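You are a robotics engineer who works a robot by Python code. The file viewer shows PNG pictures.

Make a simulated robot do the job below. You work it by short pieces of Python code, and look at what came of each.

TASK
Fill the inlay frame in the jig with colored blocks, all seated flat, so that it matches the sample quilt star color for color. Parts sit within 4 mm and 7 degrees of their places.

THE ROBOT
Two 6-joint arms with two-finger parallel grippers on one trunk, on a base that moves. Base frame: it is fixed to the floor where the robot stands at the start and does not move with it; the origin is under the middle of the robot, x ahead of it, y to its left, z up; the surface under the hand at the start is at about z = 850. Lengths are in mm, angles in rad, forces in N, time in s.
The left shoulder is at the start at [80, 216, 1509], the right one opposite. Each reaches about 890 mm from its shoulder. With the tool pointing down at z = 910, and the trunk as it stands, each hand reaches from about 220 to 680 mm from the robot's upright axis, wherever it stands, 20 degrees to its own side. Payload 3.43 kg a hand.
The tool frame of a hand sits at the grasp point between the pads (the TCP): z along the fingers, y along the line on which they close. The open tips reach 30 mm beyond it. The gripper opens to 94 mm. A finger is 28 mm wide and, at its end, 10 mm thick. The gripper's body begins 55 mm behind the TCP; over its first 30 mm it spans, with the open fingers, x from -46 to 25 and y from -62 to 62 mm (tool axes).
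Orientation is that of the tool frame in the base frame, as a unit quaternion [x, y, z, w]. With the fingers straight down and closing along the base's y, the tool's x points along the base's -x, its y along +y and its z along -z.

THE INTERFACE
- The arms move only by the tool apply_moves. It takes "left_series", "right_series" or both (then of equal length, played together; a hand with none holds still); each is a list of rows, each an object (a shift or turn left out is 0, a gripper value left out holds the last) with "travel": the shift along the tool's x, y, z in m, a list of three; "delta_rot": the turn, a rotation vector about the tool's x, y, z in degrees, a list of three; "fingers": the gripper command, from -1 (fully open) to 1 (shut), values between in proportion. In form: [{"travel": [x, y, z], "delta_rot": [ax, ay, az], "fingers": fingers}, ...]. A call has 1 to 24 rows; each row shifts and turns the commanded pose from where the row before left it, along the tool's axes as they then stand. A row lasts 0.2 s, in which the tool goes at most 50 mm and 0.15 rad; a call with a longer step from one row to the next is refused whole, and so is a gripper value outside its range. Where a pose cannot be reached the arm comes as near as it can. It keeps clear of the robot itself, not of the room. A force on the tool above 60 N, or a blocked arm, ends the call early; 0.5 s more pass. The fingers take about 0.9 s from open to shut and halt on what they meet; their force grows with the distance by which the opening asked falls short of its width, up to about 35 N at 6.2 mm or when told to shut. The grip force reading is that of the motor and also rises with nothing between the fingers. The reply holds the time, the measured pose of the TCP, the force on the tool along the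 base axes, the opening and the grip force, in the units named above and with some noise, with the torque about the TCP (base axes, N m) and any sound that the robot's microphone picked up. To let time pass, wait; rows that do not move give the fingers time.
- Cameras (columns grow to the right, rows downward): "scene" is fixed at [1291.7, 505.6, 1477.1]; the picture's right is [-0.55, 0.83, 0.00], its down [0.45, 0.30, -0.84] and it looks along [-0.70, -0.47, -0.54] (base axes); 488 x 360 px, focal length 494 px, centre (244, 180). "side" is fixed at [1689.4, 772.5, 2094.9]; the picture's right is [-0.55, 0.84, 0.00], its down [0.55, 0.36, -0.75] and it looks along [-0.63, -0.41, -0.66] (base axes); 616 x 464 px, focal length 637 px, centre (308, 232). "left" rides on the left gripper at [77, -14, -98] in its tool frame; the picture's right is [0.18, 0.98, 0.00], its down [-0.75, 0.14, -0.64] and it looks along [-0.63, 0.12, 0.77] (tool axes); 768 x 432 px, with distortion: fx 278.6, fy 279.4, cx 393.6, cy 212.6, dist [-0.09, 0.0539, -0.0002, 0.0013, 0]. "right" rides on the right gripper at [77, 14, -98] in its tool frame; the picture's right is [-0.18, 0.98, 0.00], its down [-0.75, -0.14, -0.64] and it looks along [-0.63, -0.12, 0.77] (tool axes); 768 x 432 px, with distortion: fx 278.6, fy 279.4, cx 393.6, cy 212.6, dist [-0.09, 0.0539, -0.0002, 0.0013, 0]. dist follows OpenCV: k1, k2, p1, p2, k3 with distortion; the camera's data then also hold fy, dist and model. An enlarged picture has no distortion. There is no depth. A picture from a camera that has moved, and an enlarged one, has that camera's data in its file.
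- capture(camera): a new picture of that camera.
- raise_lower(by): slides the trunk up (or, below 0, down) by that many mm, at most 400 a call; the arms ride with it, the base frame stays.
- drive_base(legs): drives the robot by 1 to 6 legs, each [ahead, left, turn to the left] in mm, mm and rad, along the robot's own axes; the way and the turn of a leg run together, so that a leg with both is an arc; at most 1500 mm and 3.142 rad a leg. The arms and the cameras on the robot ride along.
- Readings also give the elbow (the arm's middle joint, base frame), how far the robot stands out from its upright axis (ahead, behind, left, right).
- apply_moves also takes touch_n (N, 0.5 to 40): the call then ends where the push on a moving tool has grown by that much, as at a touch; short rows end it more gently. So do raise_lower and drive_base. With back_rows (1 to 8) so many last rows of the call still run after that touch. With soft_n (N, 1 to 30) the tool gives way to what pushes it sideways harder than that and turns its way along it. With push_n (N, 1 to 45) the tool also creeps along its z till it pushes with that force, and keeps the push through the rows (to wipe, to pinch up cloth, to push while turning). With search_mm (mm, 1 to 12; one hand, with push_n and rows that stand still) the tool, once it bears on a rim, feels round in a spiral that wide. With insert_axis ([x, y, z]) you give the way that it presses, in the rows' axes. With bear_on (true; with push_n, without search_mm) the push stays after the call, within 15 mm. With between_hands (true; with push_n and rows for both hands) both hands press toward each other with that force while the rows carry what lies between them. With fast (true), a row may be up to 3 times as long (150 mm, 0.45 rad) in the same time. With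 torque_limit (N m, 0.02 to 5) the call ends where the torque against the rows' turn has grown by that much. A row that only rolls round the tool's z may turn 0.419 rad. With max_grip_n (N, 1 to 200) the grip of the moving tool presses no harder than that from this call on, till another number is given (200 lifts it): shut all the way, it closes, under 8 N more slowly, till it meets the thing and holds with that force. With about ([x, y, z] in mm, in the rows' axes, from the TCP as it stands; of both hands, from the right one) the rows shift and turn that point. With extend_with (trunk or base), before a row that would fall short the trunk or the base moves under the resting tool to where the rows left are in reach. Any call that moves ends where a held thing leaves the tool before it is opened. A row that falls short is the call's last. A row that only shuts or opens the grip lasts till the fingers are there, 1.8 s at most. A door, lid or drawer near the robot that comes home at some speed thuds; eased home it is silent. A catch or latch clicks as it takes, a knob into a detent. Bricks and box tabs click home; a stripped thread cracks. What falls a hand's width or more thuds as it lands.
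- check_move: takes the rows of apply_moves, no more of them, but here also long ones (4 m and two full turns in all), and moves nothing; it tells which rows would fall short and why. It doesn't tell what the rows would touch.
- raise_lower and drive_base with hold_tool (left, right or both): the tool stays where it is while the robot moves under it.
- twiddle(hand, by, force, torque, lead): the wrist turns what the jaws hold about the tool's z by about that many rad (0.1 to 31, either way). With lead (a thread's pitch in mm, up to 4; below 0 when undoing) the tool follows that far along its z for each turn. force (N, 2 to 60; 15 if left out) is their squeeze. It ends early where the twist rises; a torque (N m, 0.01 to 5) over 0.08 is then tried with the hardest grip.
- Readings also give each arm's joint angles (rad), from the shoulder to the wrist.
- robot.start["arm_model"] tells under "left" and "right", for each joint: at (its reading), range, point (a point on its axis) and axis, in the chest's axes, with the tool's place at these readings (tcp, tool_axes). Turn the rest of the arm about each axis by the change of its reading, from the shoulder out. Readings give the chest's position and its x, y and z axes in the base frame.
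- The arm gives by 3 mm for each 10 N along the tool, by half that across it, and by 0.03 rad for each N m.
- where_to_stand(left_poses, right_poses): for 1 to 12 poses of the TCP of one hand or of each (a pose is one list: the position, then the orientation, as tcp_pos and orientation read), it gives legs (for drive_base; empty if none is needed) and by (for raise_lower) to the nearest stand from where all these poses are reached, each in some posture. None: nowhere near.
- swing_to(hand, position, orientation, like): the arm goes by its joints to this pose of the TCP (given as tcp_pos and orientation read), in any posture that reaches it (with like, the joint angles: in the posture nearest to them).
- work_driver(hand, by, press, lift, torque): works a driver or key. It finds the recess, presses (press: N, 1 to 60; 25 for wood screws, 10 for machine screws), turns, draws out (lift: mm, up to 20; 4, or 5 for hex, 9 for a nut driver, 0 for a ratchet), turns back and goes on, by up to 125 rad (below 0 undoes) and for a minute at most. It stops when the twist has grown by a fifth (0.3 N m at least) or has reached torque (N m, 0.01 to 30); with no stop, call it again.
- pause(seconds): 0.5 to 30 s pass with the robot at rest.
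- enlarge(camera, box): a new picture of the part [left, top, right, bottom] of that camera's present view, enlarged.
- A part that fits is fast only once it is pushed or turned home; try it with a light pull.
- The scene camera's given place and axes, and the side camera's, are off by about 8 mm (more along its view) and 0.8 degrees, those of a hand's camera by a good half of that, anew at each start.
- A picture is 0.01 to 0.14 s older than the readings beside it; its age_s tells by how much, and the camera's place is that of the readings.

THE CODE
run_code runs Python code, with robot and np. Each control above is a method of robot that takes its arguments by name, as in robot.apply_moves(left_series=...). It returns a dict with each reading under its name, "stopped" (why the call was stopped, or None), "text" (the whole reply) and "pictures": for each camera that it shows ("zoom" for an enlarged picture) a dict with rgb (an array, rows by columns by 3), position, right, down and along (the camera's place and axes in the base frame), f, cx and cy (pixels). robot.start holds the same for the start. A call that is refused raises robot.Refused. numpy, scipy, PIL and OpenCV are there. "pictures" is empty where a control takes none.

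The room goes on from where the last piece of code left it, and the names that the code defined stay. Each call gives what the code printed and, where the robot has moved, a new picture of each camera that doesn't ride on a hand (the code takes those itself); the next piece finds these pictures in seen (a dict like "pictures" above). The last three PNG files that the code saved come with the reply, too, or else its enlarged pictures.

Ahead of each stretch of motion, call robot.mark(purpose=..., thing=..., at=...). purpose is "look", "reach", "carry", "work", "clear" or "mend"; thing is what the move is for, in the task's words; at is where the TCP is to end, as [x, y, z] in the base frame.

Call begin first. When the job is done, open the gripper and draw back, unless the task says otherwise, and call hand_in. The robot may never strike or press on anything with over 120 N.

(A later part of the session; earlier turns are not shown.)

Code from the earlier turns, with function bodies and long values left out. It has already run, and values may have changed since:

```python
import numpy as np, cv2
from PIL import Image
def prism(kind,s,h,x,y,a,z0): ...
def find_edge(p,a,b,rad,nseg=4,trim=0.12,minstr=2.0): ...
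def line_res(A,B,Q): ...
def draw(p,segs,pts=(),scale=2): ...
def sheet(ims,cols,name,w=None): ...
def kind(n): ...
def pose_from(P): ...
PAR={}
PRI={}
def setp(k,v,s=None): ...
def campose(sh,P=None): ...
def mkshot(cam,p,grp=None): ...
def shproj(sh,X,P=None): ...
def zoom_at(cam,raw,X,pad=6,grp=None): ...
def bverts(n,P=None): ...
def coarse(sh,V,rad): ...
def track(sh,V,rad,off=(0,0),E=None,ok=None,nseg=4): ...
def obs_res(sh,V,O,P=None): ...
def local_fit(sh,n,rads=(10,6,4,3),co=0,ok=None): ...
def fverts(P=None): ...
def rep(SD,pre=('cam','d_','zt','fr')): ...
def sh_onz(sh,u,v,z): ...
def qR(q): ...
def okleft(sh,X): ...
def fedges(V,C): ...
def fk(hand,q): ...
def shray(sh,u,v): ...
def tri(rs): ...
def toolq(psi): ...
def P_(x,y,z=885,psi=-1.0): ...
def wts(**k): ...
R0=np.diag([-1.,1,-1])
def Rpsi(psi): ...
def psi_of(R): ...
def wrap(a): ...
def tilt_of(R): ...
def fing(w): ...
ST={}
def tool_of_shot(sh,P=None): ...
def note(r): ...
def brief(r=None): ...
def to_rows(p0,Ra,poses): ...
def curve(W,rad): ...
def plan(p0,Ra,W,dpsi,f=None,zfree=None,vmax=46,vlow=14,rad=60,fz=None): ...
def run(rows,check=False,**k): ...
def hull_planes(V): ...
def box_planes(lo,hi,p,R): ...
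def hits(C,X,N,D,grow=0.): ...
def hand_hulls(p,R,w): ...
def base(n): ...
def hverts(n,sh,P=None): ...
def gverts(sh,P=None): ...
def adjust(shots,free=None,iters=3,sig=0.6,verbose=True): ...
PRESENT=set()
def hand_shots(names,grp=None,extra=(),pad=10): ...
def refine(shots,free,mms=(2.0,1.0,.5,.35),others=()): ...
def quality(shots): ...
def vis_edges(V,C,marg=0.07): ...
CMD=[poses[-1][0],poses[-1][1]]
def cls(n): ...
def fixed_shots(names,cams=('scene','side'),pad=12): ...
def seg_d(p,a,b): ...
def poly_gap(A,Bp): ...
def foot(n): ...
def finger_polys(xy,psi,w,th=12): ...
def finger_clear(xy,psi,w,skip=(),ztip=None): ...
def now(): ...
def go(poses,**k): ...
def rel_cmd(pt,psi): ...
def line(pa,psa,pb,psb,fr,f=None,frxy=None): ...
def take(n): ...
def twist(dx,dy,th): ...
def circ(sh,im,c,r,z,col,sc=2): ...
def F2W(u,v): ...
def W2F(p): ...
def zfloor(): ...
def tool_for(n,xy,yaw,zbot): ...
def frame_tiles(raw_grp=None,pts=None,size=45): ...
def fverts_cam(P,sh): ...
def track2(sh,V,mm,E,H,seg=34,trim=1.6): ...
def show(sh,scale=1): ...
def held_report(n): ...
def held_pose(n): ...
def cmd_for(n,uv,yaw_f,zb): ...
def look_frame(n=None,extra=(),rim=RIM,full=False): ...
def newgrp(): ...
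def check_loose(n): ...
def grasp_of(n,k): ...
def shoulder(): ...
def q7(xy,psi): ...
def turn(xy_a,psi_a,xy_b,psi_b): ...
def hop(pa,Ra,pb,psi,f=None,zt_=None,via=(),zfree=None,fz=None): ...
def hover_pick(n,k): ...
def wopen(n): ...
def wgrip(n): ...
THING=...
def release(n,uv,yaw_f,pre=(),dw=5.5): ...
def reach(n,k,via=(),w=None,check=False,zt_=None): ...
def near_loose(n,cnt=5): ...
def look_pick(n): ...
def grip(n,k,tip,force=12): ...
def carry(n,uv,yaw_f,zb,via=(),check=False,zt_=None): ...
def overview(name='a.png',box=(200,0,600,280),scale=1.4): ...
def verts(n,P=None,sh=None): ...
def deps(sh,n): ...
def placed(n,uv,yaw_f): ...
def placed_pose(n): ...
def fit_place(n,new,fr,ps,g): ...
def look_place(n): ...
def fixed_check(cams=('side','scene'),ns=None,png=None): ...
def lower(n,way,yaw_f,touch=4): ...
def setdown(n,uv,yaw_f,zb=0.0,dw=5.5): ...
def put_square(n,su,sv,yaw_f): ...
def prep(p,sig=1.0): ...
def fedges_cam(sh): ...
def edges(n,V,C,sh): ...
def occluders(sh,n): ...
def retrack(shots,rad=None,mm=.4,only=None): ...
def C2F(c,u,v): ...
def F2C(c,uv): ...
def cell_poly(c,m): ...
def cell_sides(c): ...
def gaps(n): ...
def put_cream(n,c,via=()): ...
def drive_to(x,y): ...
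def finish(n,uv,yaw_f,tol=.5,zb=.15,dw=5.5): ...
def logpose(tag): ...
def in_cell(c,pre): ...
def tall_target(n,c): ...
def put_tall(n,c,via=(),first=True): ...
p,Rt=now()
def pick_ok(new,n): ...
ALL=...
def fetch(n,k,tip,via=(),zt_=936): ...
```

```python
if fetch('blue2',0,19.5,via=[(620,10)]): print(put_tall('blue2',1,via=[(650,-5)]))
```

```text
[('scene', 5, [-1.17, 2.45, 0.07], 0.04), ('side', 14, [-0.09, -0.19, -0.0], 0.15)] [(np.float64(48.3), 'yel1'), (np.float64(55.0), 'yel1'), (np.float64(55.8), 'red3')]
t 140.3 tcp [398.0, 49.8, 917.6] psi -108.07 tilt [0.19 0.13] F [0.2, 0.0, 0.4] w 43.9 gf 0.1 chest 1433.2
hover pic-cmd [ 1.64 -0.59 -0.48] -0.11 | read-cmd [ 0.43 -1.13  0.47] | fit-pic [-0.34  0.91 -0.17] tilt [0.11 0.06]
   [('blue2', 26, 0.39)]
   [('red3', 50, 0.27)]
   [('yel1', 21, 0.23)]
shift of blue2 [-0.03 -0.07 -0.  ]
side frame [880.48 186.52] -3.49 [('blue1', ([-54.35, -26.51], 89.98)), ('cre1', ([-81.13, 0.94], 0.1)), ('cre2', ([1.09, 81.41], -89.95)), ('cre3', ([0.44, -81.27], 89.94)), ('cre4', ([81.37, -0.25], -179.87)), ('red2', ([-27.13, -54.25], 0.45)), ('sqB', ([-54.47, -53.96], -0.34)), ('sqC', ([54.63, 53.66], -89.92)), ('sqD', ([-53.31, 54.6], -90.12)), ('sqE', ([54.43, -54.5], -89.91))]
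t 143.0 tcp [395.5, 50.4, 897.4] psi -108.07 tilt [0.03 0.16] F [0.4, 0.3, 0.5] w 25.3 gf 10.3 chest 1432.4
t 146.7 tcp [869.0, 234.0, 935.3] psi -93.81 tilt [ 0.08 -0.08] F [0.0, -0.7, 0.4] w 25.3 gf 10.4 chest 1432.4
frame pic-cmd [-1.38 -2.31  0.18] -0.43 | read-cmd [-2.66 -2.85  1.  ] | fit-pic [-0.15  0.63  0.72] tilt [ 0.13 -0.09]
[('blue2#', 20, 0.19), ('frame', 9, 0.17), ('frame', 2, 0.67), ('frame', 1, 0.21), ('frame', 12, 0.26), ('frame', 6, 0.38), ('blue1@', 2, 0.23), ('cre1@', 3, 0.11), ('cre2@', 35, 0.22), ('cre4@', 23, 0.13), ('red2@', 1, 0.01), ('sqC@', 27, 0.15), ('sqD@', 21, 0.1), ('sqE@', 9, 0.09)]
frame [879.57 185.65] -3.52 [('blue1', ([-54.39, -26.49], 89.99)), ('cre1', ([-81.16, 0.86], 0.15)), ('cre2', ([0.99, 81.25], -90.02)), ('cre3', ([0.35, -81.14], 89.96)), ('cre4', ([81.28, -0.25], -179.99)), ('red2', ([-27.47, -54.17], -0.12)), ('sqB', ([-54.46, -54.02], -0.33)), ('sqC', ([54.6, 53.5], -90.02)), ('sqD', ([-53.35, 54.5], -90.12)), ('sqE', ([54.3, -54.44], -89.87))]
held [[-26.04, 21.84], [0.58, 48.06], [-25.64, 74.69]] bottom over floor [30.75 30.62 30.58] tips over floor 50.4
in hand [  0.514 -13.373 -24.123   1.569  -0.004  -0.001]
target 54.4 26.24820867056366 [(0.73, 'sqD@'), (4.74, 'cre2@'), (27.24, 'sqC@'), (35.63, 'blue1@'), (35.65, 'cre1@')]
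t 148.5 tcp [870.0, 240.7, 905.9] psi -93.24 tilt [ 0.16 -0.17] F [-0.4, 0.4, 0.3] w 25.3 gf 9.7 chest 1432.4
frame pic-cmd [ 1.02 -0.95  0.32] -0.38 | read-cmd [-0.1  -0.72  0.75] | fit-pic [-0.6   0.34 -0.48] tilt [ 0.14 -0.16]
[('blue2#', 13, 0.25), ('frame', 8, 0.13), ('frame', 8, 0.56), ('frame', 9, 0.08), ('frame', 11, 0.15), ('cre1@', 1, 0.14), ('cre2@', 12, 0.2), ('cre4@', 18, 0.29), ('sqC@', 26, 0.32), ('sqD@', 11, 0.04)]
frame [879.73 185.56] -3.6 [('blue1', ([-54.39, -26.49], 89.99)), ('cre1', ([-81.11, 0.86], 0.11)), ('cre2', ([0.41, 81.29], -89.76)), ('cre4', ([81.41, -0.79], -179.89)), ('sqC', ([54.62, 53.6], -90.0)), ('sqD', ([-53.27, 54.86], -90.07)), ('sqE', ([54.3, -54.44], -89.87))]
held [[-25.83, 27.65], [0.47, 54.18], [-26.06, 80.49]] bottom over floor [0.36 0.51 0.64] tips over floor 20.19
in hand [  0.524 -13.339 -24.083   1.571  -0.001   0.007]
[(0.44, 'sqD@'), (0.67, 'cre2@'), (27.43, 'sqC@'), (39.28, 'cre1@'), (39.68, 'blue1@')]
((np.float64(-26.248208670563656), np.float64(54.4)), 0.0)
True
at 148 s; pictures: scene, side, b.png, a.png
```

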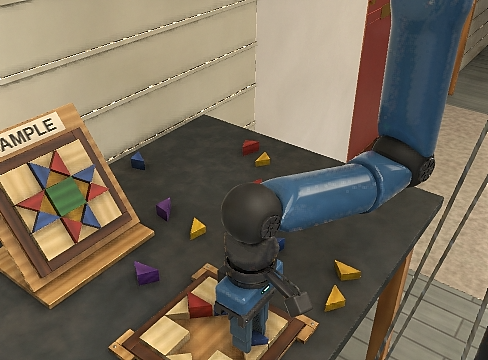

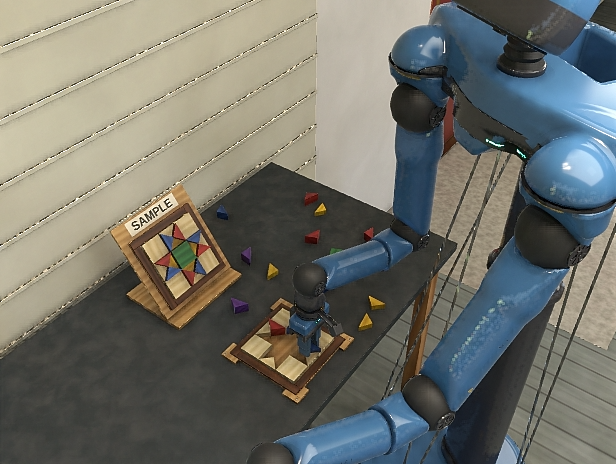

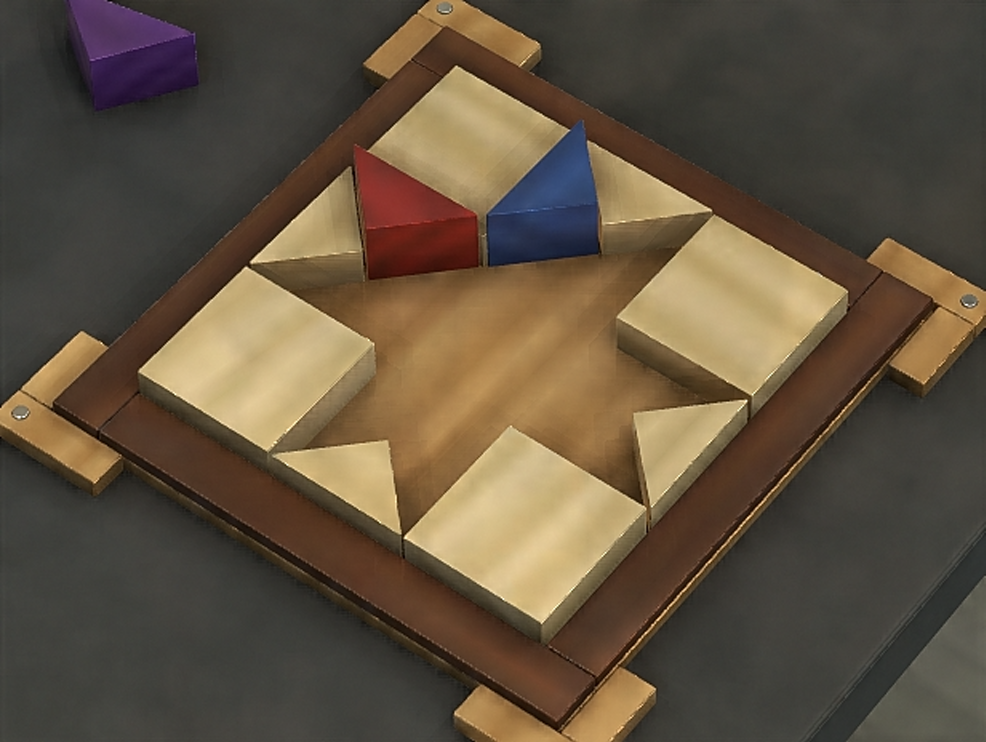

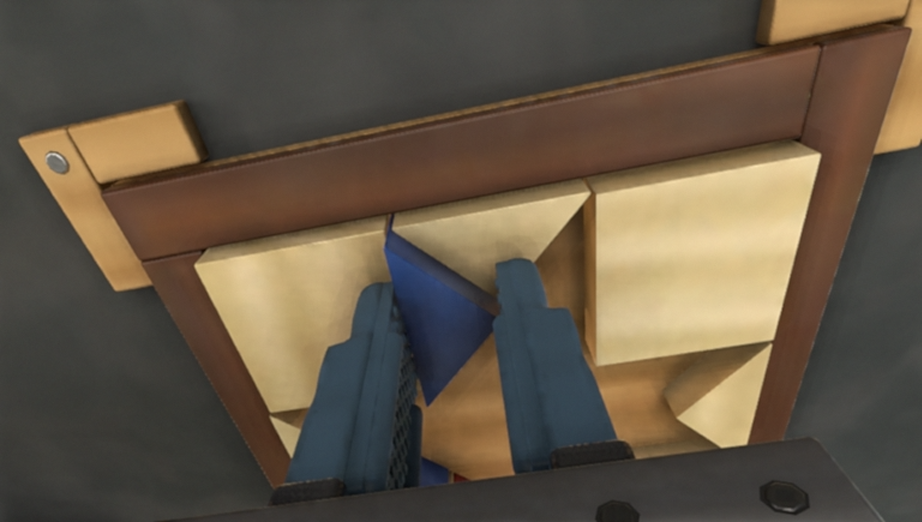

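```python
PAR['b_cre2@'][:]=[1.0,81.35,-np.pi/2]; PAR['b_cre4@'][:]=[81.35,-0.2,np.pi]
setdown('blue2',(-26.85,54.35),0.,zb=.25)
xy,psi=grasp_of('blue3',0); print(xy,np.degrees(psi),np.linalg.norm(xy-shoulder()[:2]),shoulder())
pb,psi=hover_pick('blue3',0); poses=hop(CMD[0],CMD[1],pb,psi,f=fing(44),via=[(625,20)],zt_=936)
poses.append((pb-[0,0,20],poses[-1][1],None)); print(len(poses),robot.check_move(right_series=to_rows(CMD[0],CMD[1],poses))['text'])
print([(q[0].round().tolist(),round(np.degrees(psi_of(q[1])))) for q in poses])
```

```text
t 149.5 tcp [869.5, 242.4, 904.5] psi -93.24 tilt [ 0.16 -0.17] F [0.4, 0.7, 0.8] w 31.5 gf 0.2 chest 1432.4
[ 571.79096066 -271.18428273] -121.71086976237052 600.945442752523 [ 594.98411  329.31343 1432.38408]
17 right hand would fall short: row 17 (row 17: the arm is stretched; short by 3.0 mm and 0.0 rad; the last pose is in reach with the trunk moved by -150.0 mm; with extend_with the robot looks for a place from which the rows are in reach)
[([870.0, 241.0, 916.0], -93), ([850.0, 224.0, 935.0], -95), ([816.0, 193.0, 936.0], -97), ([781.0, 161.0, 936.0], -99), ([747.0, 130.0, 936.0], -101), ([713.0, 99.0, 936.0], -103), ([678.0, 68.0, 936.0], -105), ([645.0, 36.0, 936.0], -107), ([622.0, -4.0, 936.0], -109), ([612.0, -50.0, 936.0], -111), ([604.0, -96.0, 936.0], -113), ([596.0, -141.0, 936.0], -115), ([587.0, -187.0, 936.0], -118), ([579.0, -233.0, 936.0], -120), ([572.0, -270.0, 930.0], -121), ([572.0, -271.0, 917.0], -122), ([572.0, -271.0, 897.0], -122)]
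at 150 s; pictures: scene, side
```

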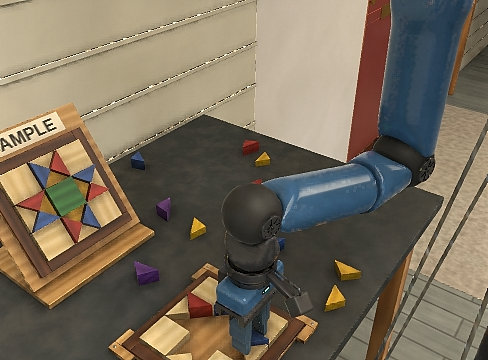

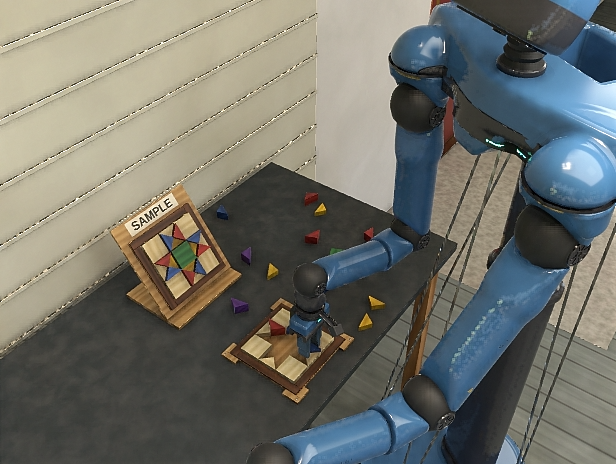

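```python
pb,psi=hover_pick('blue3',0); pm=np.r_[pb[:2],942]
poses=plan(CMD[0],CMD[1],[np.r_[CMD[0][:2],938],[625,20,940],pm],turn(CMD[0],psi_of(CMD[1]),pm,psi),f=fing(44),zfree=922,rad=45,vlow=20)
res=robot.check_move(right_series=to_rows(CMD[0],CMD[1],poses))['text']; print(res)
if res=='every row is in reach':
    robot.mark(purpose='reach',thing=THING['blue'],at=(pb-[0,0,20]).tolist())
    go(poses); brief(); r=note(robot.raise_lower(by=-28)); brief(); CMD[0]=CMD[0]-[0,0,28]
    new=look_pick('blue3'); fixed_check(cams=('side',),png='b.png'); print(pick_ok(new,'blue3'),ST['r']['right_joint angles'])
```

```text
every row is in reach
t 153.2 tcp [569.9, -270.6, 938.6] psi -121.85 tilt [-0.07  0.36] F [0.5, -0.9, 0.3] w 43.6 gf 0.1 chest 1432.4
t 154.2 tcp [571.9, -271.1, 911.5] psi -121.85 tilt [-0.01  0.26] F [0.2, 0.1, -0.7] w 43.6 gf 0.1 chest 1405.7
hover pic-cmd [ 0.15  1.66 -1.95] -0.19 | read-cmd [ 0.11  0.08 -2.5 ] | fit-pic [ 0.11  0.04 -0.41] tilt [-0.09  0.33]
   [('blue3', 26, 0.26)]
shift of blue3 [-0.  0. -0.]
side frame [880.52 186.46] -3.47 [('blue1', ([-54.4, -26.47], 90.01)), ('blue2', ([-26.15, 55.74], 0.43)), ('cre1', ([-81.12, 0.86], 0.08)), ('cre2', ([0.57, 81.36], -89.74)), ('cre3', ([0.41, -81.23], 89.94)), ('cre4', ([81.34, -0.56], -179.88)), ('red2', ([-27.21, -54.17], 0.29)), ('sqB', ([-54.48, -53.93], -0.35)), ('sqC', ([54.65, 53.67], -90.0)), ('sqD', ([-53.29, 54.79], -90.04)), ('sqE', ([54.37, -54.48], -89.85))]
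True [0.991, 0.808, 0.0, 0.672, -0.002, -1.484, 0.517]
at 154 s; pictures: scene, side, a.png, b.png
```

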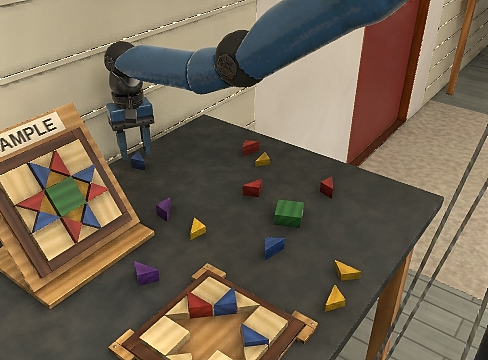

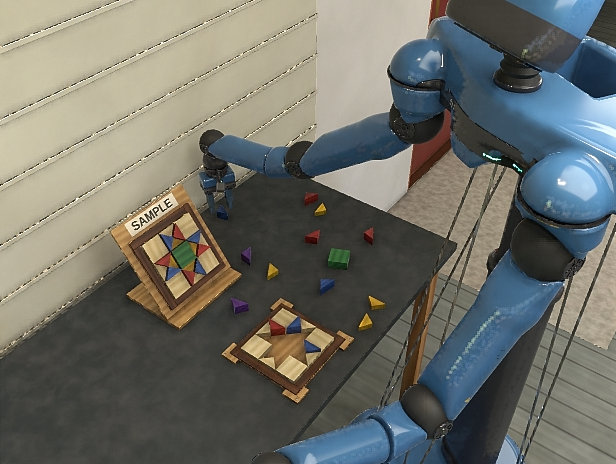

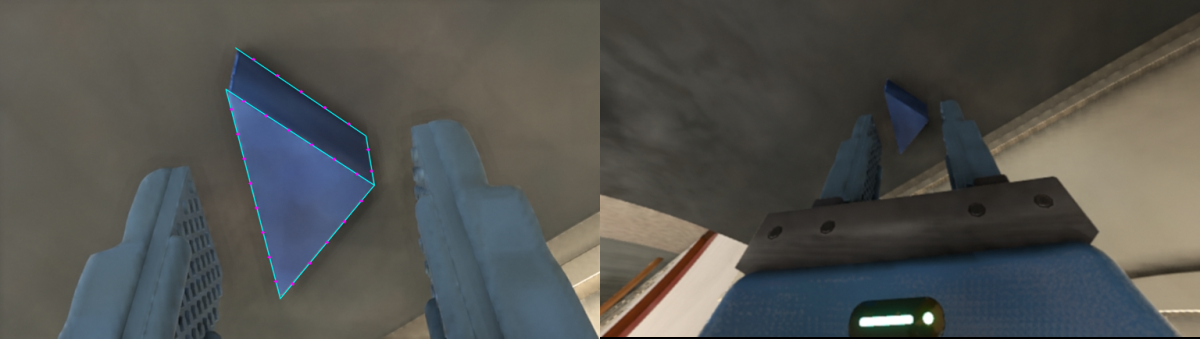

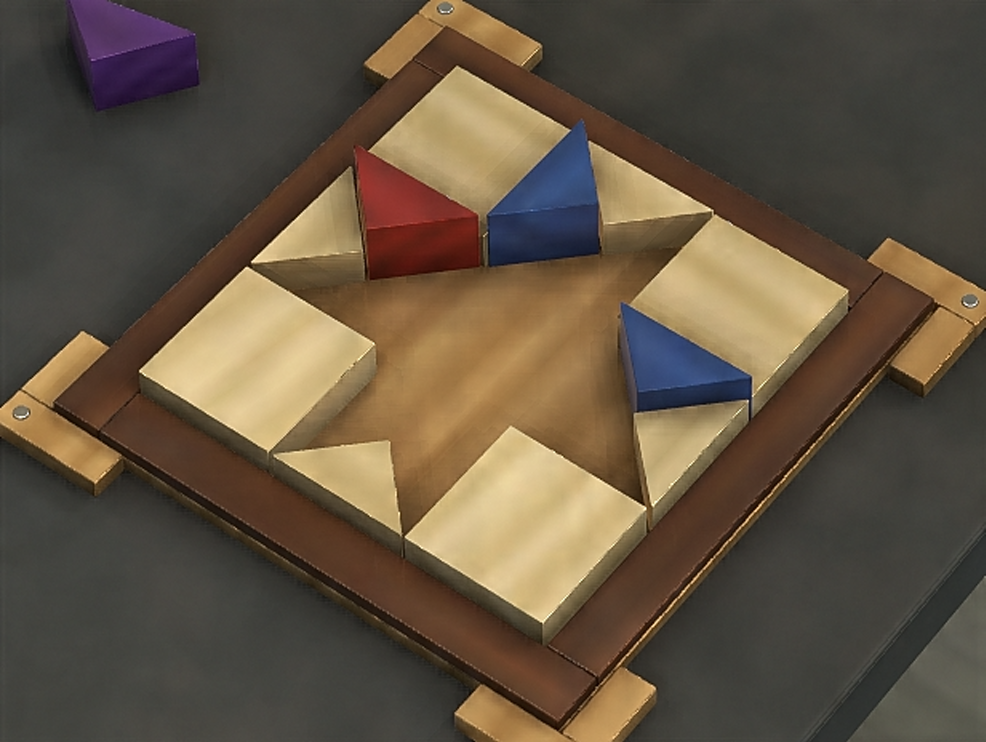

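```python
ALL+=new
setp('b_blue2@',[-26.3,55.2,0.003],[1.2,1.2,.03])
def trunk(by):
    r=note(robot.raise_lower(by=by)); brief(); CMD[0]=CMD[0]+[0,0,by]
if grip('blue3',0,19.5):
    robot.mark(purpose='carry',thing=THING['blue'],at=[*F2W(54,13),905])
    trunk(30); print(put_tall('blue3',0,via=[(620,10)]))
```

```text
t 156.9 tcp [570.1, -272.2, 897.4] psi -121.85 tilt [-0.27  0.24] F [0.1, 0.4, 0.7] w 25.4 gf 10.0 chest 1405.7
t 158.0 tcp [569.5, -273.7, 926.2] psi -121.85 tilt [-0.27  0.24] F [0.5, 0.2, -1.0] w 25.4 gf 9.6 chest 1435.8
t 161.7 tcp [928.9, 193.0, 935.1] psi 176.45 tilt [-0.1   0.35] F [0.9, -0.3, -0.4] w 25.4 gf 10.2 chest 1436.3
frame pic-cmd [ 0.3  -1.62  0.54] 0.03 | read-cmd [-1.85 -0.68  0.8 ] | fit-pic [-0.12  0.43  0.73] tilt [-0.03  0.31]
[('blue3#', 21, 0.22), ('frame', 12, 0.1), ('frame', 9, 0.19), ('frame', 5, 0.29), ('frame', 2, 0.73), ('blue2@', 1, 0.06), ('cre2@', 3, 0.28), ('cre3@', 23, 0.18), ('cre4@', 35, 0.24), ('red2@', 17, 0.47), ('sqC@', 20, 0.13), ('sqD@', 5, 0.73), ('sqE@', 33, 0.13)]
frame [879.73 185.41] -3.55 [('blue1', ([-54.39, -26.49], 89.99)), ('blue2', ([-26.61, 55.52], -0.05)), ('cre1', ([-81.11, 0.86], 0.11)), ('cre2', ([0.9, 81.27], -90.04)), ('cre3', ([0.46, -81.34], 89.88)), ('cre4', ([81.32, -0.23], -179.95)), ('red2', ([-27.27, -54.14], -0.41)), ('sqB', ([-54.46, -54.02], -0.33)), ('sqC', ([54.57, 53.43], -90.05)), ('sqD', ([-53.19, 54.69], -89.94)), ('sqE', ([54.3, -54.55], -89.82))]
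held [[24.79, 23.93], [51.2, -2.5], [77.63, 23.91]] bottom over floor [30.82 30.81 31.22] tips over floor 50.78
in hand [ -0.403 -13.357 -24.222   1.571  -0.004   0.01 ]
target 54.38272288116334 26.346245857766576 [(1.01, 'cre4@'), (2.98, 'sqC@'), (25.13, 'sqE@'), (39.19, 'cre2@'), (40.0, 'blue2@')]
t 163.6 tcp [934.3, 195.5, 906.0] psi 176.56 tilt [-0.1   0.35] F [-1.2, 0.5, 0.0] w 25.4 gf 9.4 chest 1436.3
frame pic-cmd [-0.05 -0.52 -0.27] 0.0 | read-cmd [0.05 0.78 0.78] | fit-pic [0.35 0.17 0.73] tilt [0.05 0.38]
[('blue3#', 14, 0.2), ('frame', 9, 0.18), ('frame', 8, 0.13), ('frame', 12, 0.05), ('frame', 8, 0.95), ('cre2@', 2, 0.38), ('cre3@', 19, 0.12), ('cre4@', 23, 0.11), ('red2@', 4, 0.1), ('sqC@', 19, 0.06), ('sqE@', 33, 0.16)]
frame [879.59 185.31] -3.57 [('blue2', ([-26.61, 55.52], -0.05)), ('cre2', ([0.8, 81.27], -90.05)), ('cre3', ([0.5, -81.33], 89.91)), ('cre4', ([81.33, -0.78], 180.0)), ('red2', ([-27.27, -54.14], -0.41)), ('sqB', ([-54.46, -54.02], -0.33)), ('sqC', ([54.53, 53.42], -89.99)), ('sqE', ([54.33, -54.5], -89.83))]
held [[28.54, 26.04], [55.02, -0.32], [81.38, 26.16]] bottom over floor [1.04 1.03 1.4 ] tips over floor 20.88
in hand [ -0.501 -13.326 -24.143   1.573  -0.002   0.007]
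[(0.28, 'cre4@'), (0.73, 'sqC@'), (27.27, 'sqE@'), (40.06, 'cre2@'), (41.15, 'blue2@')]
((np.float64(54.38272288116334), np.float64(26.346245857766576)), -1.5707963267948966)
True
at 164 s; pictures: scene, side, a.png
```

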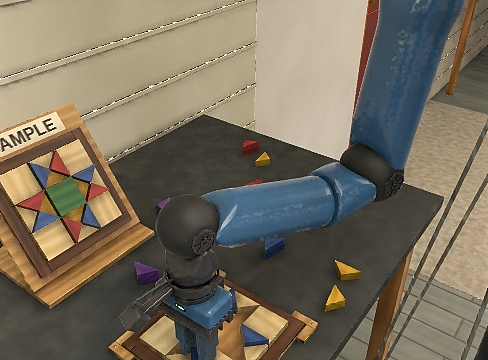

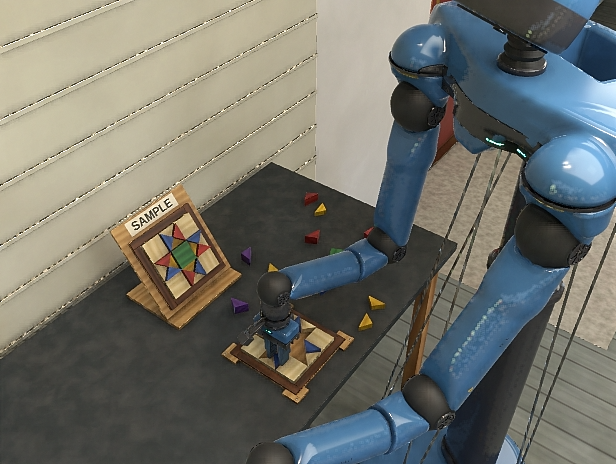

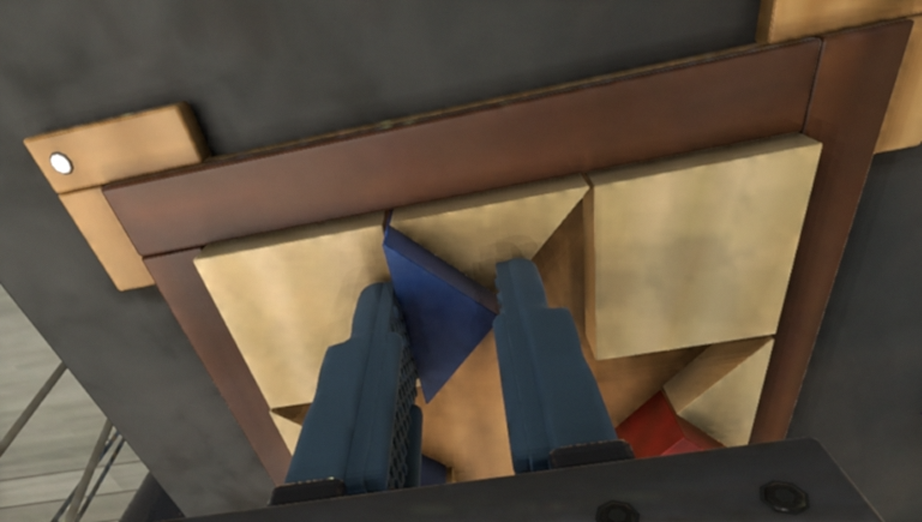

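```python
setdown('blue3',(54.4,26.65),-np.pi/2,zb=.3)
def fixed_check(cams=('side',),ns=None,png=None,adopt=()):
    ns=ns or sorted(m for m in PRESENT if '@' in m)
    keep={k:(PAR[k].copy(),PRI[k]) for k in ['fr']+['b_'+m for m in ns]}
    for m in ns: PRI['b_'+m]=(PAR['b_'+m].copy(),np.array([1.5,1.5,.03]))
    S=fixed_shots([['frame']+ns],cams=('side',),pad=3)
    refine(S,lambda k:k=='fr',mms=(1.2,.8)); SD=refine(S,lambda k:k=='fr' or k.endswith('@'),mms=(1.0,.7,.6))
    print('side frame',PAR['fr'][:2].round(2),round(np.degrees(PAR['fr'][2]),2),[(m[:-1],placed_pose(m[:-1])) for m in ns])
    for k,(v,pr) in keep.items():
        if k!='fr' and pr[1][0]>1 and k in SD and SD[k][:2].max()<.5: setp(k,PAR[k].copy(),[1.,1.,.02]); continue   # newly placed: start from this view
        PAR[k]=v; PRI[k]=pr
    if png: Image.fromarray(cv2.resize(S[0]['p']['rgb'],None,fx=1.6,fy=1.6,interpolation=cv2.INTER_CUBIC)).save(png)
ok=fetch('red1',1,22.0,via=[(640,10)]); print(ok)
if ok:
    hs=hand_shots(['red1#']); refine(hs,lambda k:k.startswith('h_'),mms=(1.2,.6,.35)); print(PAR['h_red1#'].round(3)); quality(hs)
```

```text
t 164.2 tcp [933.3, 195.4, 904.6] psi 176.56 tilt [-0.1   0.35] F [0.7, 0.8, 1.2] w 31.5 gf 0.0 chest 1436.3
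[('scene', 16, [0.18, 0.1, 0.01], 0.26), ('side', 13, [0.12, 0.04, 0.01], 0.21)] [(np.float64(14.3), 'yel1'), (np.float64(70.1), 'yel1'), (np.float64(133.6), 'red3')]
t 169.3 tcp [361.1, -87.7, 915.9] psi -21.32 tilt [0.02 0.11] F [0.6, 0.4, 0.0] w 43.4 gf 0.1 chest 1436.0
hover pic-cmd [-2.29  1.68 -1.51] -0.11 | read-cmd [ 0.09  0.54 -1.24] | fit-pic [ 0.92 -0.49 -0.3 ] tilt [0.03 0.02]
   [('red1', 26, 0.34)]
   [('yel1', 24, 0.24)]
   [('red3', 3, 0.53)]
shift of red1 [ 0.01 -0.01  0.  ]
side frame [880.42 186.34] -3.52 [('blue1', ([-54.31, -26.41], 90.24)), ('blue2', ([-26.11, 55.85], 0.48)), ('blue3', ([54.25, 26.15], -89.51)), ('cre1', ([-81.02, 0.78], -0.12)), ('cre2', ([1.13, 81.73], -90.08)), ('cre3', ([0.6, -81.21], 90.01)), ('cre4', ([81.55, -0.99], -179.99)), ('red2', ([-27.06, -54.17], 0.28)), ('sqB', ([-54.39, -53.77], -0.32)), ('sqC', ([54.71, 53.88], -89.98)), ('sqD', ([-53.29, 54.82], -89.95)), ('sqE', ([54.53, -54.36], -89.81))]
t 172.0 tcp [359.6, -89.3, 900.6] psi -21.09 tilt [0.06 0.34] F [-0.4, -0.1, 0.1] w 25.2 gf 9.8 chest 1436.0
True
[  0.829  13.03  -25.407  -1.572  -0.01    0.009]
   [('red1#', 19, 0.29)]
at 172 s; pictures: scene, side, a.png, b.png
```

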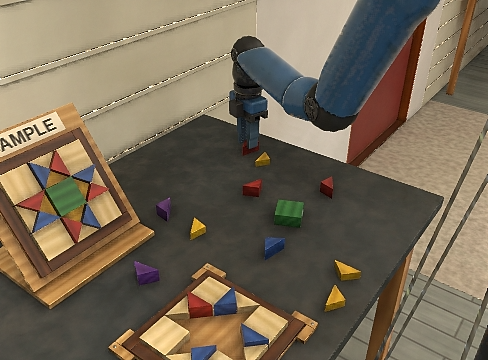

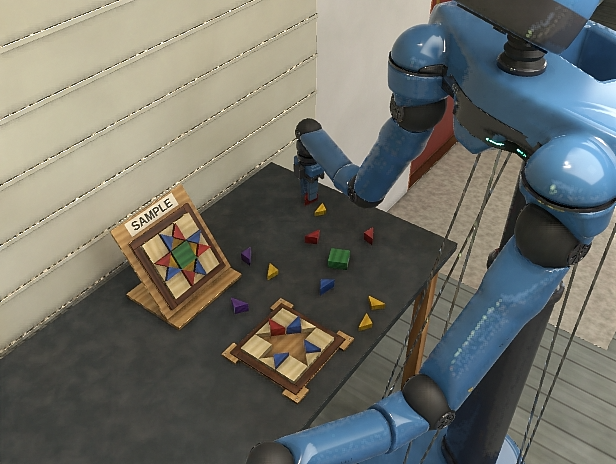

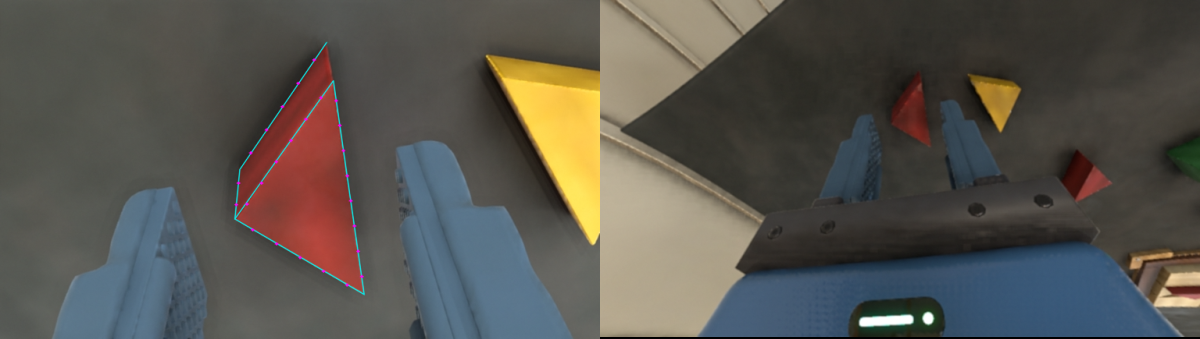

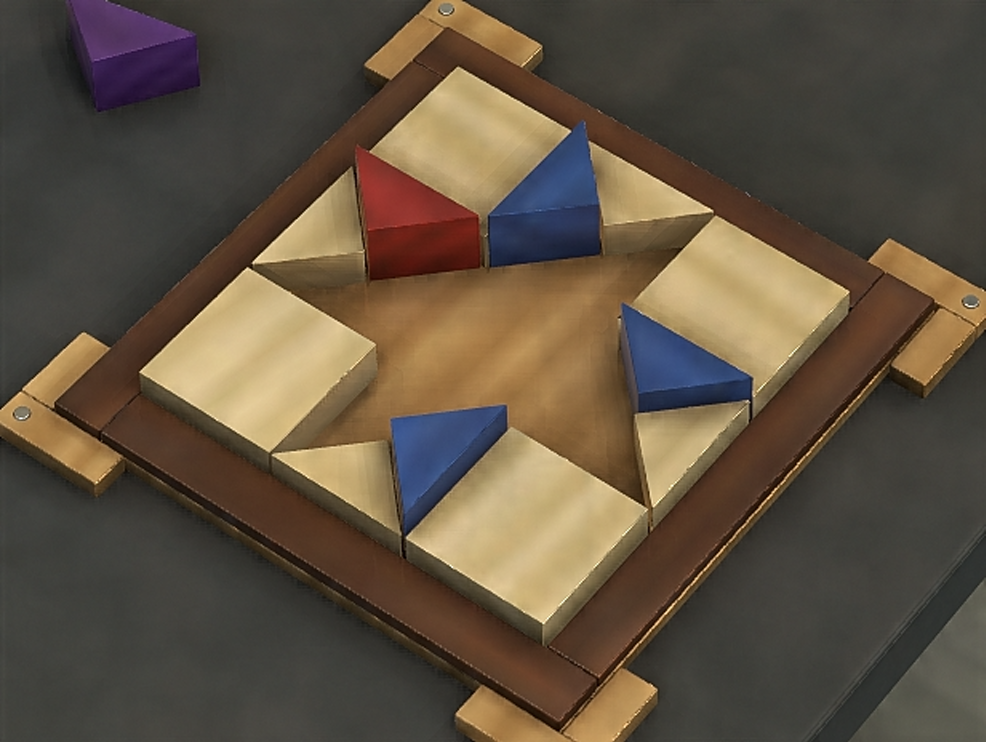

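```python
print(put_tall('red1',1,via=[(650,-5)],first=False))
```

```text
t 176.0 tcp [894.9, 236.0, 936.5] psi -93.49 tilt [0. 0.] F [0.1, 0.0, 0.6] w 25.2 gf 9.9 chest 1435.4
frame pic-cmd [0.17 1.01 2.92] -0.0 | read-cmd [0.08 0.58 0.7 ] | fit-pic [-0.36 -0.36 -1.05] tilt [ 0.04 -0.03]
[('red1#', 19, 0.31), ('frame', 1, 0.37), ('frame', 14, 0.34), ('frame', 9, 0.31), ('frame', 1, 0.27), ('frame', 12, 0.18), ('frame', 4, 0.17), ('blue2@', 14, 0.08), ('blue3@', 12, 0.06), ('cre1@', 14, 0.11), ('cre2@', 34, 0.22), ('cre3@', 1, 0.52), ('cre4@', 9, 0.05), ('red2@', 1, 1.06), ('sqC@', 23, 0.05), ('sqD@', 22, 0.12), ('sqE@', 4, 0.09)]
frame [879.69 185.4 ] -3.52 [('blue1', ([-54.39, -26.49], 89.99)), ('blue2', ([-26.28, 55.19], 0.42)), ('blue3', ([53.58, 25.82], -89.88)), ('cre1', ([-81.19, 0.89], 0.18)), ('cre2', ([1.07, 81.35], -90.02)), ('cre3', ([0.36, -81.31], 90.04)), ('cre4', ([81.35, -0.86], 179.96)), ('red2', ([-27.45, -54.11], -0.39)), ('sqB', ([-54.46, -54.02], -0.33)), ('sqC', ([54.54, 53.54], -90.04)), ('sqD', ([-53.35, 54.55], -90.09)), ('sqE', ([54.34, -54.46], -89.81))]
held [[24.89, 77.05], [-1.58, 50.85], [24.63, 24.38]] bottom over floor [31.92 31.73 31.4 ] tips over floor 52.88
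in hand [  0.98   13.01  -25.637  -1.575  -0.004   0.011]
target 54.09866490748854 -27.25459950656285 [(1.32, 'cre2@'), (2.18, 'blue2@'), (2.45, 'blue3@'), (2.88, 'sqC@'), (25.13, 'sqD@')]
t 177.8 tcp [896.6, 237.4, 913.3] psi -93.49 tilt [0. 0.] F [0.1, -0.4, -0.1] w 25.2 gf 9.8 chest 1435.4
frame pic-cmd [ 0.21 -0.76 -1.15] -0.25 | read-cmd [-0.72 -1.83 -0.66] | fit-pic [-0.18  0.52  0.61] tilt [-0.01 -0.01]
[('red1#', 12, 0.38), ('frame', 11, 0.12), ('frame', 10, 0.38), ('frame', 9, 0.21), ('frame', 3, 0.29), ('blue2@', 8, 0.11), ('blue3@', 10, 0.04), ('cre1@', 14, 0.17), ('cre2@', 31, 0.66), ('cre4@', 5, 0.03), ('sqC@', 23, 0.06), ('sqD@', 23, 0.04)]
frame [879.75 185.21] -3.5 [('blue1', ([-54.39, -26.49], 89.99)), ('blue2', ([-26.14, 55.19], 0.38)), ('blue3', ([53.67, 25.81], -89.95)), ('cre1', ([-81.14, 0.92], 0.2)), ('cre2', ([0.94, 81.33], -90.04)), ('cre4', ([81.31, -0.86], 179.94)), ('sqC', ([54.56, 53.5], -90.08)), ('sqD', ([-53.32, 54.52], -90.13)), ('sqE', ([54.34, -54.46], -89.81))]
held [[27.31, 80.13], [0.82, 53.95], [27.01, 27.46]] bottom over floor [7.22 6.9  6.51] tips over floor 28.62
in hand [  1.271  12.895 -26.164  -1.576  -0.001   0.014]
[(0.53, 'sqC@'), (0.93, 'cre2@'), (1.35, 'blue3@'), (1.65, 'blue2@'), (27.45, 'sqD@')]
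((np.float64(27.254599506562855), np.float64(54.09866490748854)), -3.141592653589793)
True
at 178 s; pictures: scene, side, a.png
```

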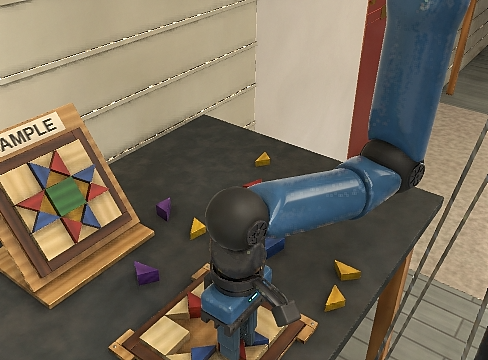

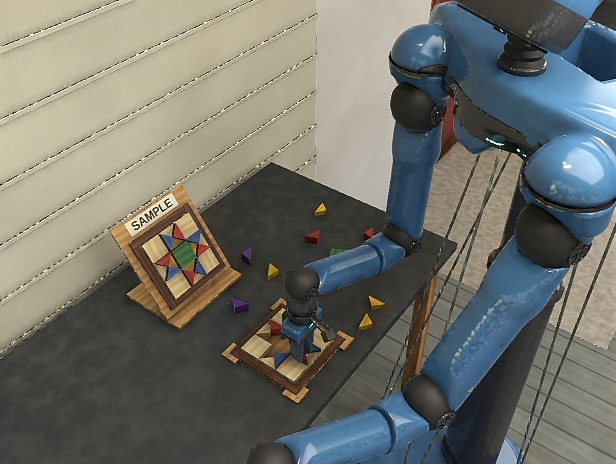

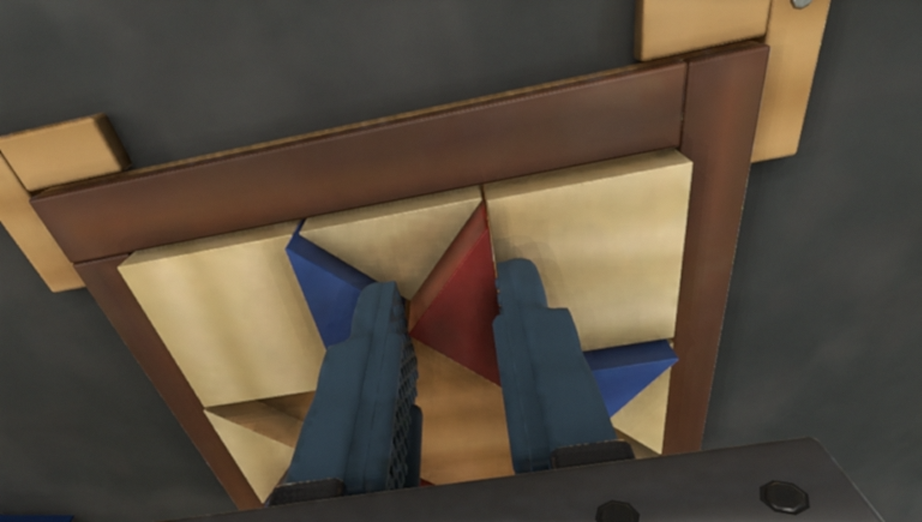

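```python
uv,yaw=ST['tt']; c,_=held_pose('red1'); zb=c[2]-zfloor()
poses=[cmd_for('red1',(27.2,54.1),yaw,zb-d)+(None,) for d in(.6,1.2,1.8,2.3,2.8)]
r=go(poses,touch_n=2); brief(); print(r['text'][-300:])
new=look_place('red1'); print(gaps('red1'))
```

```text
STOPPED: stopped in row 4 (right hand): the force on the tool changed by as much as was asked; the commanded pose now lies on the row's line, as far along as the tool got
t 179.1 tcp [896.6, 238.1, 911.5] psi -93.08 tilt [0. 0.] F [0.2, 0.7, 0.1] w 25.2 gf 9.4 chest 1435.4
chest position: [656.2, 550.5, 1435.4]
chest axes: [[0.8137, -0.5813, -0.0001], [0.5813, 0.8137, 0.0], [0.0001, 0.0, 1.0]]
stops so far: 1
stopped in row 4 (right hand): the force on the tool changed by as much as was asked; the commanded pose now lies on the row's line, as far along as the tool got
frame pic-cmd [1.96 1.38 0.86] 0.02 | read-cmd [0. 0. 0.] | fit-pic [-0.67 -0.47 -0.37] tilt [-0.04 -0.03]
[('red1#', 12, 0.71), ('frame', 11, 0.18), ('frame', 9, 0.64), ('frame', 9, 0.19), ('frame', 3, 0.3), ('blue2@', 8, 0.03), ('blue3@', 10, 0.08), ('cre1@', 14, 0.2), ('cre2@', 28, 0.28), ('cre4@', 5, 0.02), ('sqC@', 23, 0.06), ('sqD@', 24, 0.07)]
frame [879.97 185.35] -3.54 [('blue1', ([-54.39, -26.49], 89.99)), ('blue2', ([-26.06, 55.22], 0.37)), ('blue3', ([53.67, 25.85], -90.0)), ('cre1', ([-81.15, 0.92], 0.17)), ('cre2', ([0.83, 81.32], -90.04)), ('cre4', ([81.29, -0.86], 179.93)), ('sqC', ([54.59, 53.5], -90.07)), ('sqD', ([-53.29, 54.51], -90.14)), ('sqE', ([54.34, -54.46], -89.81))]
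held [[27.42, 80.06], [1.03, 53.78], [27.32, 27.4]] bottom over floor [5.71 5.1  4.46] tips over floor 27.18
in hand [  1.625  12.815 -26.504  -1.581   0.      0.025]
[(0.46, 'sqC@'), (0.94, 'blue3@'), (1.43, 'cre2@'), (2.05, 'blue2@'), (27.62, 'sqD@')]
at 179 s; pictures: scene, side, 803_zoom.png, 804_zoom.png, 805_zoom.png
```

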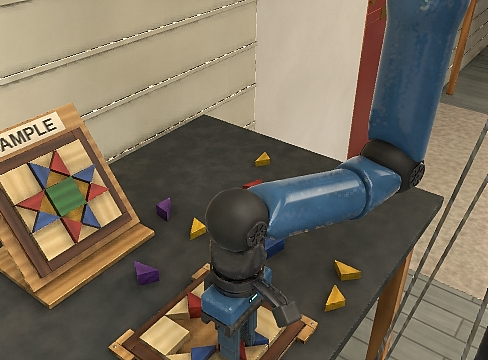

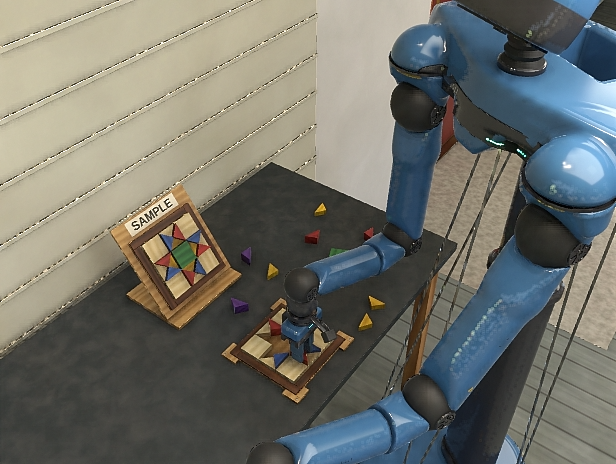

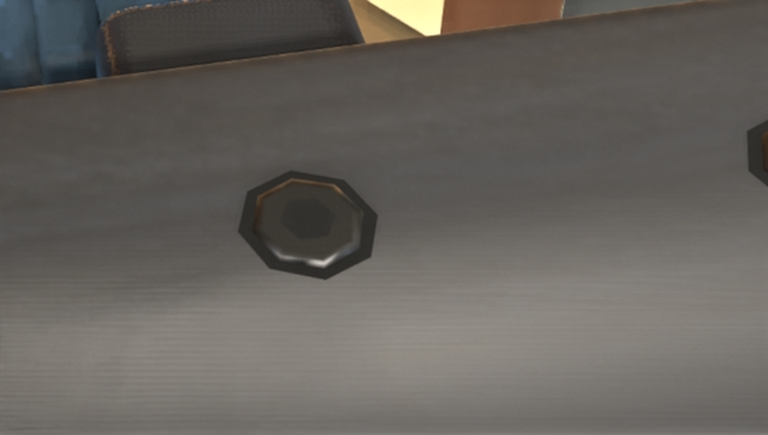

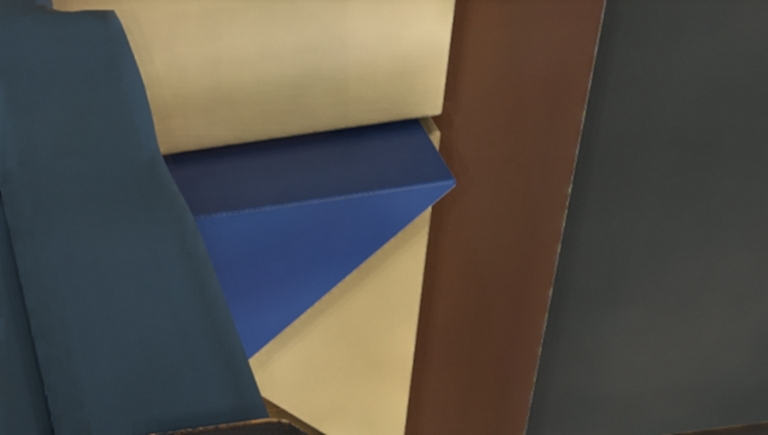

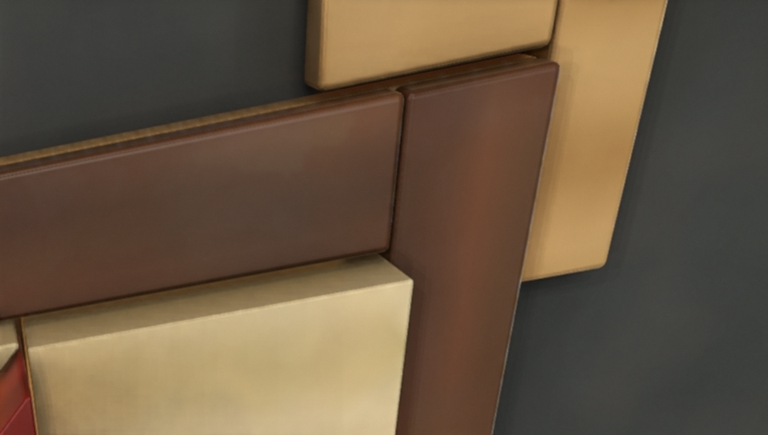

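```python
def seat_check(n):
    """free 6-dof fit of a released block, seen from the hand"""
    b=PAR['b_'+n+'@']; p,Rt=now(); Q=(Rt@R0).T; H=PAR['d_'+cls(n)][1]
    t=Q@(np.r_[F2W(*b[:2]),zfloor()+H]-p)
    setp('h_'+n+'#',[t[0],t[1],t[2],wrap(b[2]+PAR['fr'][2]-psi_of(Rt)),0,0],[1.5,1.5,1.5,.03,.04,.04])
    PRESENT.discard(n+'@'); PRESENT.add(n+'#'); s=hand_shots([n+'#'],grp=ST['raw']['grp']); refine(s,lambda k:k.startswith('h_'),mms=(1.2,.6,.35))
    quality(s); held_report(n); PRESENT.discard(n+'#'); PRESENT.add(n+'@'); return s
c,yw=held_pose('red1')
release('red1',W2F(c),np.pi); brief()
new=look_place(None); s=seat_check('red1'); sheet([show(s[0])],1,'b.png'); _=overview(box=(200,0,600,270),scale=1.2)
```

```text
t 179.9 tcp [896.8, 238.1, 911.5] psi -93.08 tilt [-0.16  0.  ] F [0.1, -0.2, 1.4] w 31.4 gf 0.0 chest 1435.4
frame pic-cmd [0.91 0.48 0.37] 0.02 | read-cmd [-1.09 -0.92 -0.48] | fit-pic [-0.44 -0.38 -0.35] tilt [-0.08 -0.02]
[('frame', 11, 0.15), ('frame', 9, 0.59), ('frame', 9, 0.13), ('frame', 3, 0.6), ('blue2@', 8, 0.16), ('blue3@', 6, 0.18), ('cre1@', 11, 0.16), ('cre2@', 31, 0.36), ('cre4@', 4, 0.07), ('red1@', 22, 0.35), ('sqC@', 22, 0.05), ('sqD@', 23, 0.08)]
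frame [880.11 185.47] -3.54 [('blue1', ([-54.39, -26.49], 89.99)), ('blue2', ([-26.33, 55.2], 0.5)), ('blue3', ([53.68, 25.91], -90.01)), ('cre1', ([-81.12, 0.9], 0.18)), ('cre2', ([0.89, 81.36], -90.03)), ('cre4', ([81.39, -0.86], 179.92)), ('red1', ([27.45, 54.21], 179.96)), ('sqC', ([54.63, 53.52], -90.07)), ('sqD', ([-53.48, 54.47], -89.91)), ('sqE', ([54.34, -54.46], -89.81))]
   [('red1#', 20, 0.15)]
held [[27.08, 81.09], [0.7, 54.8], [26.99, 28.42]] bottom over floor [ 0.47  0.4  -0.45] tips over floor 27.2
at 180 s; pictures: scene, side, b.png, a.png
```

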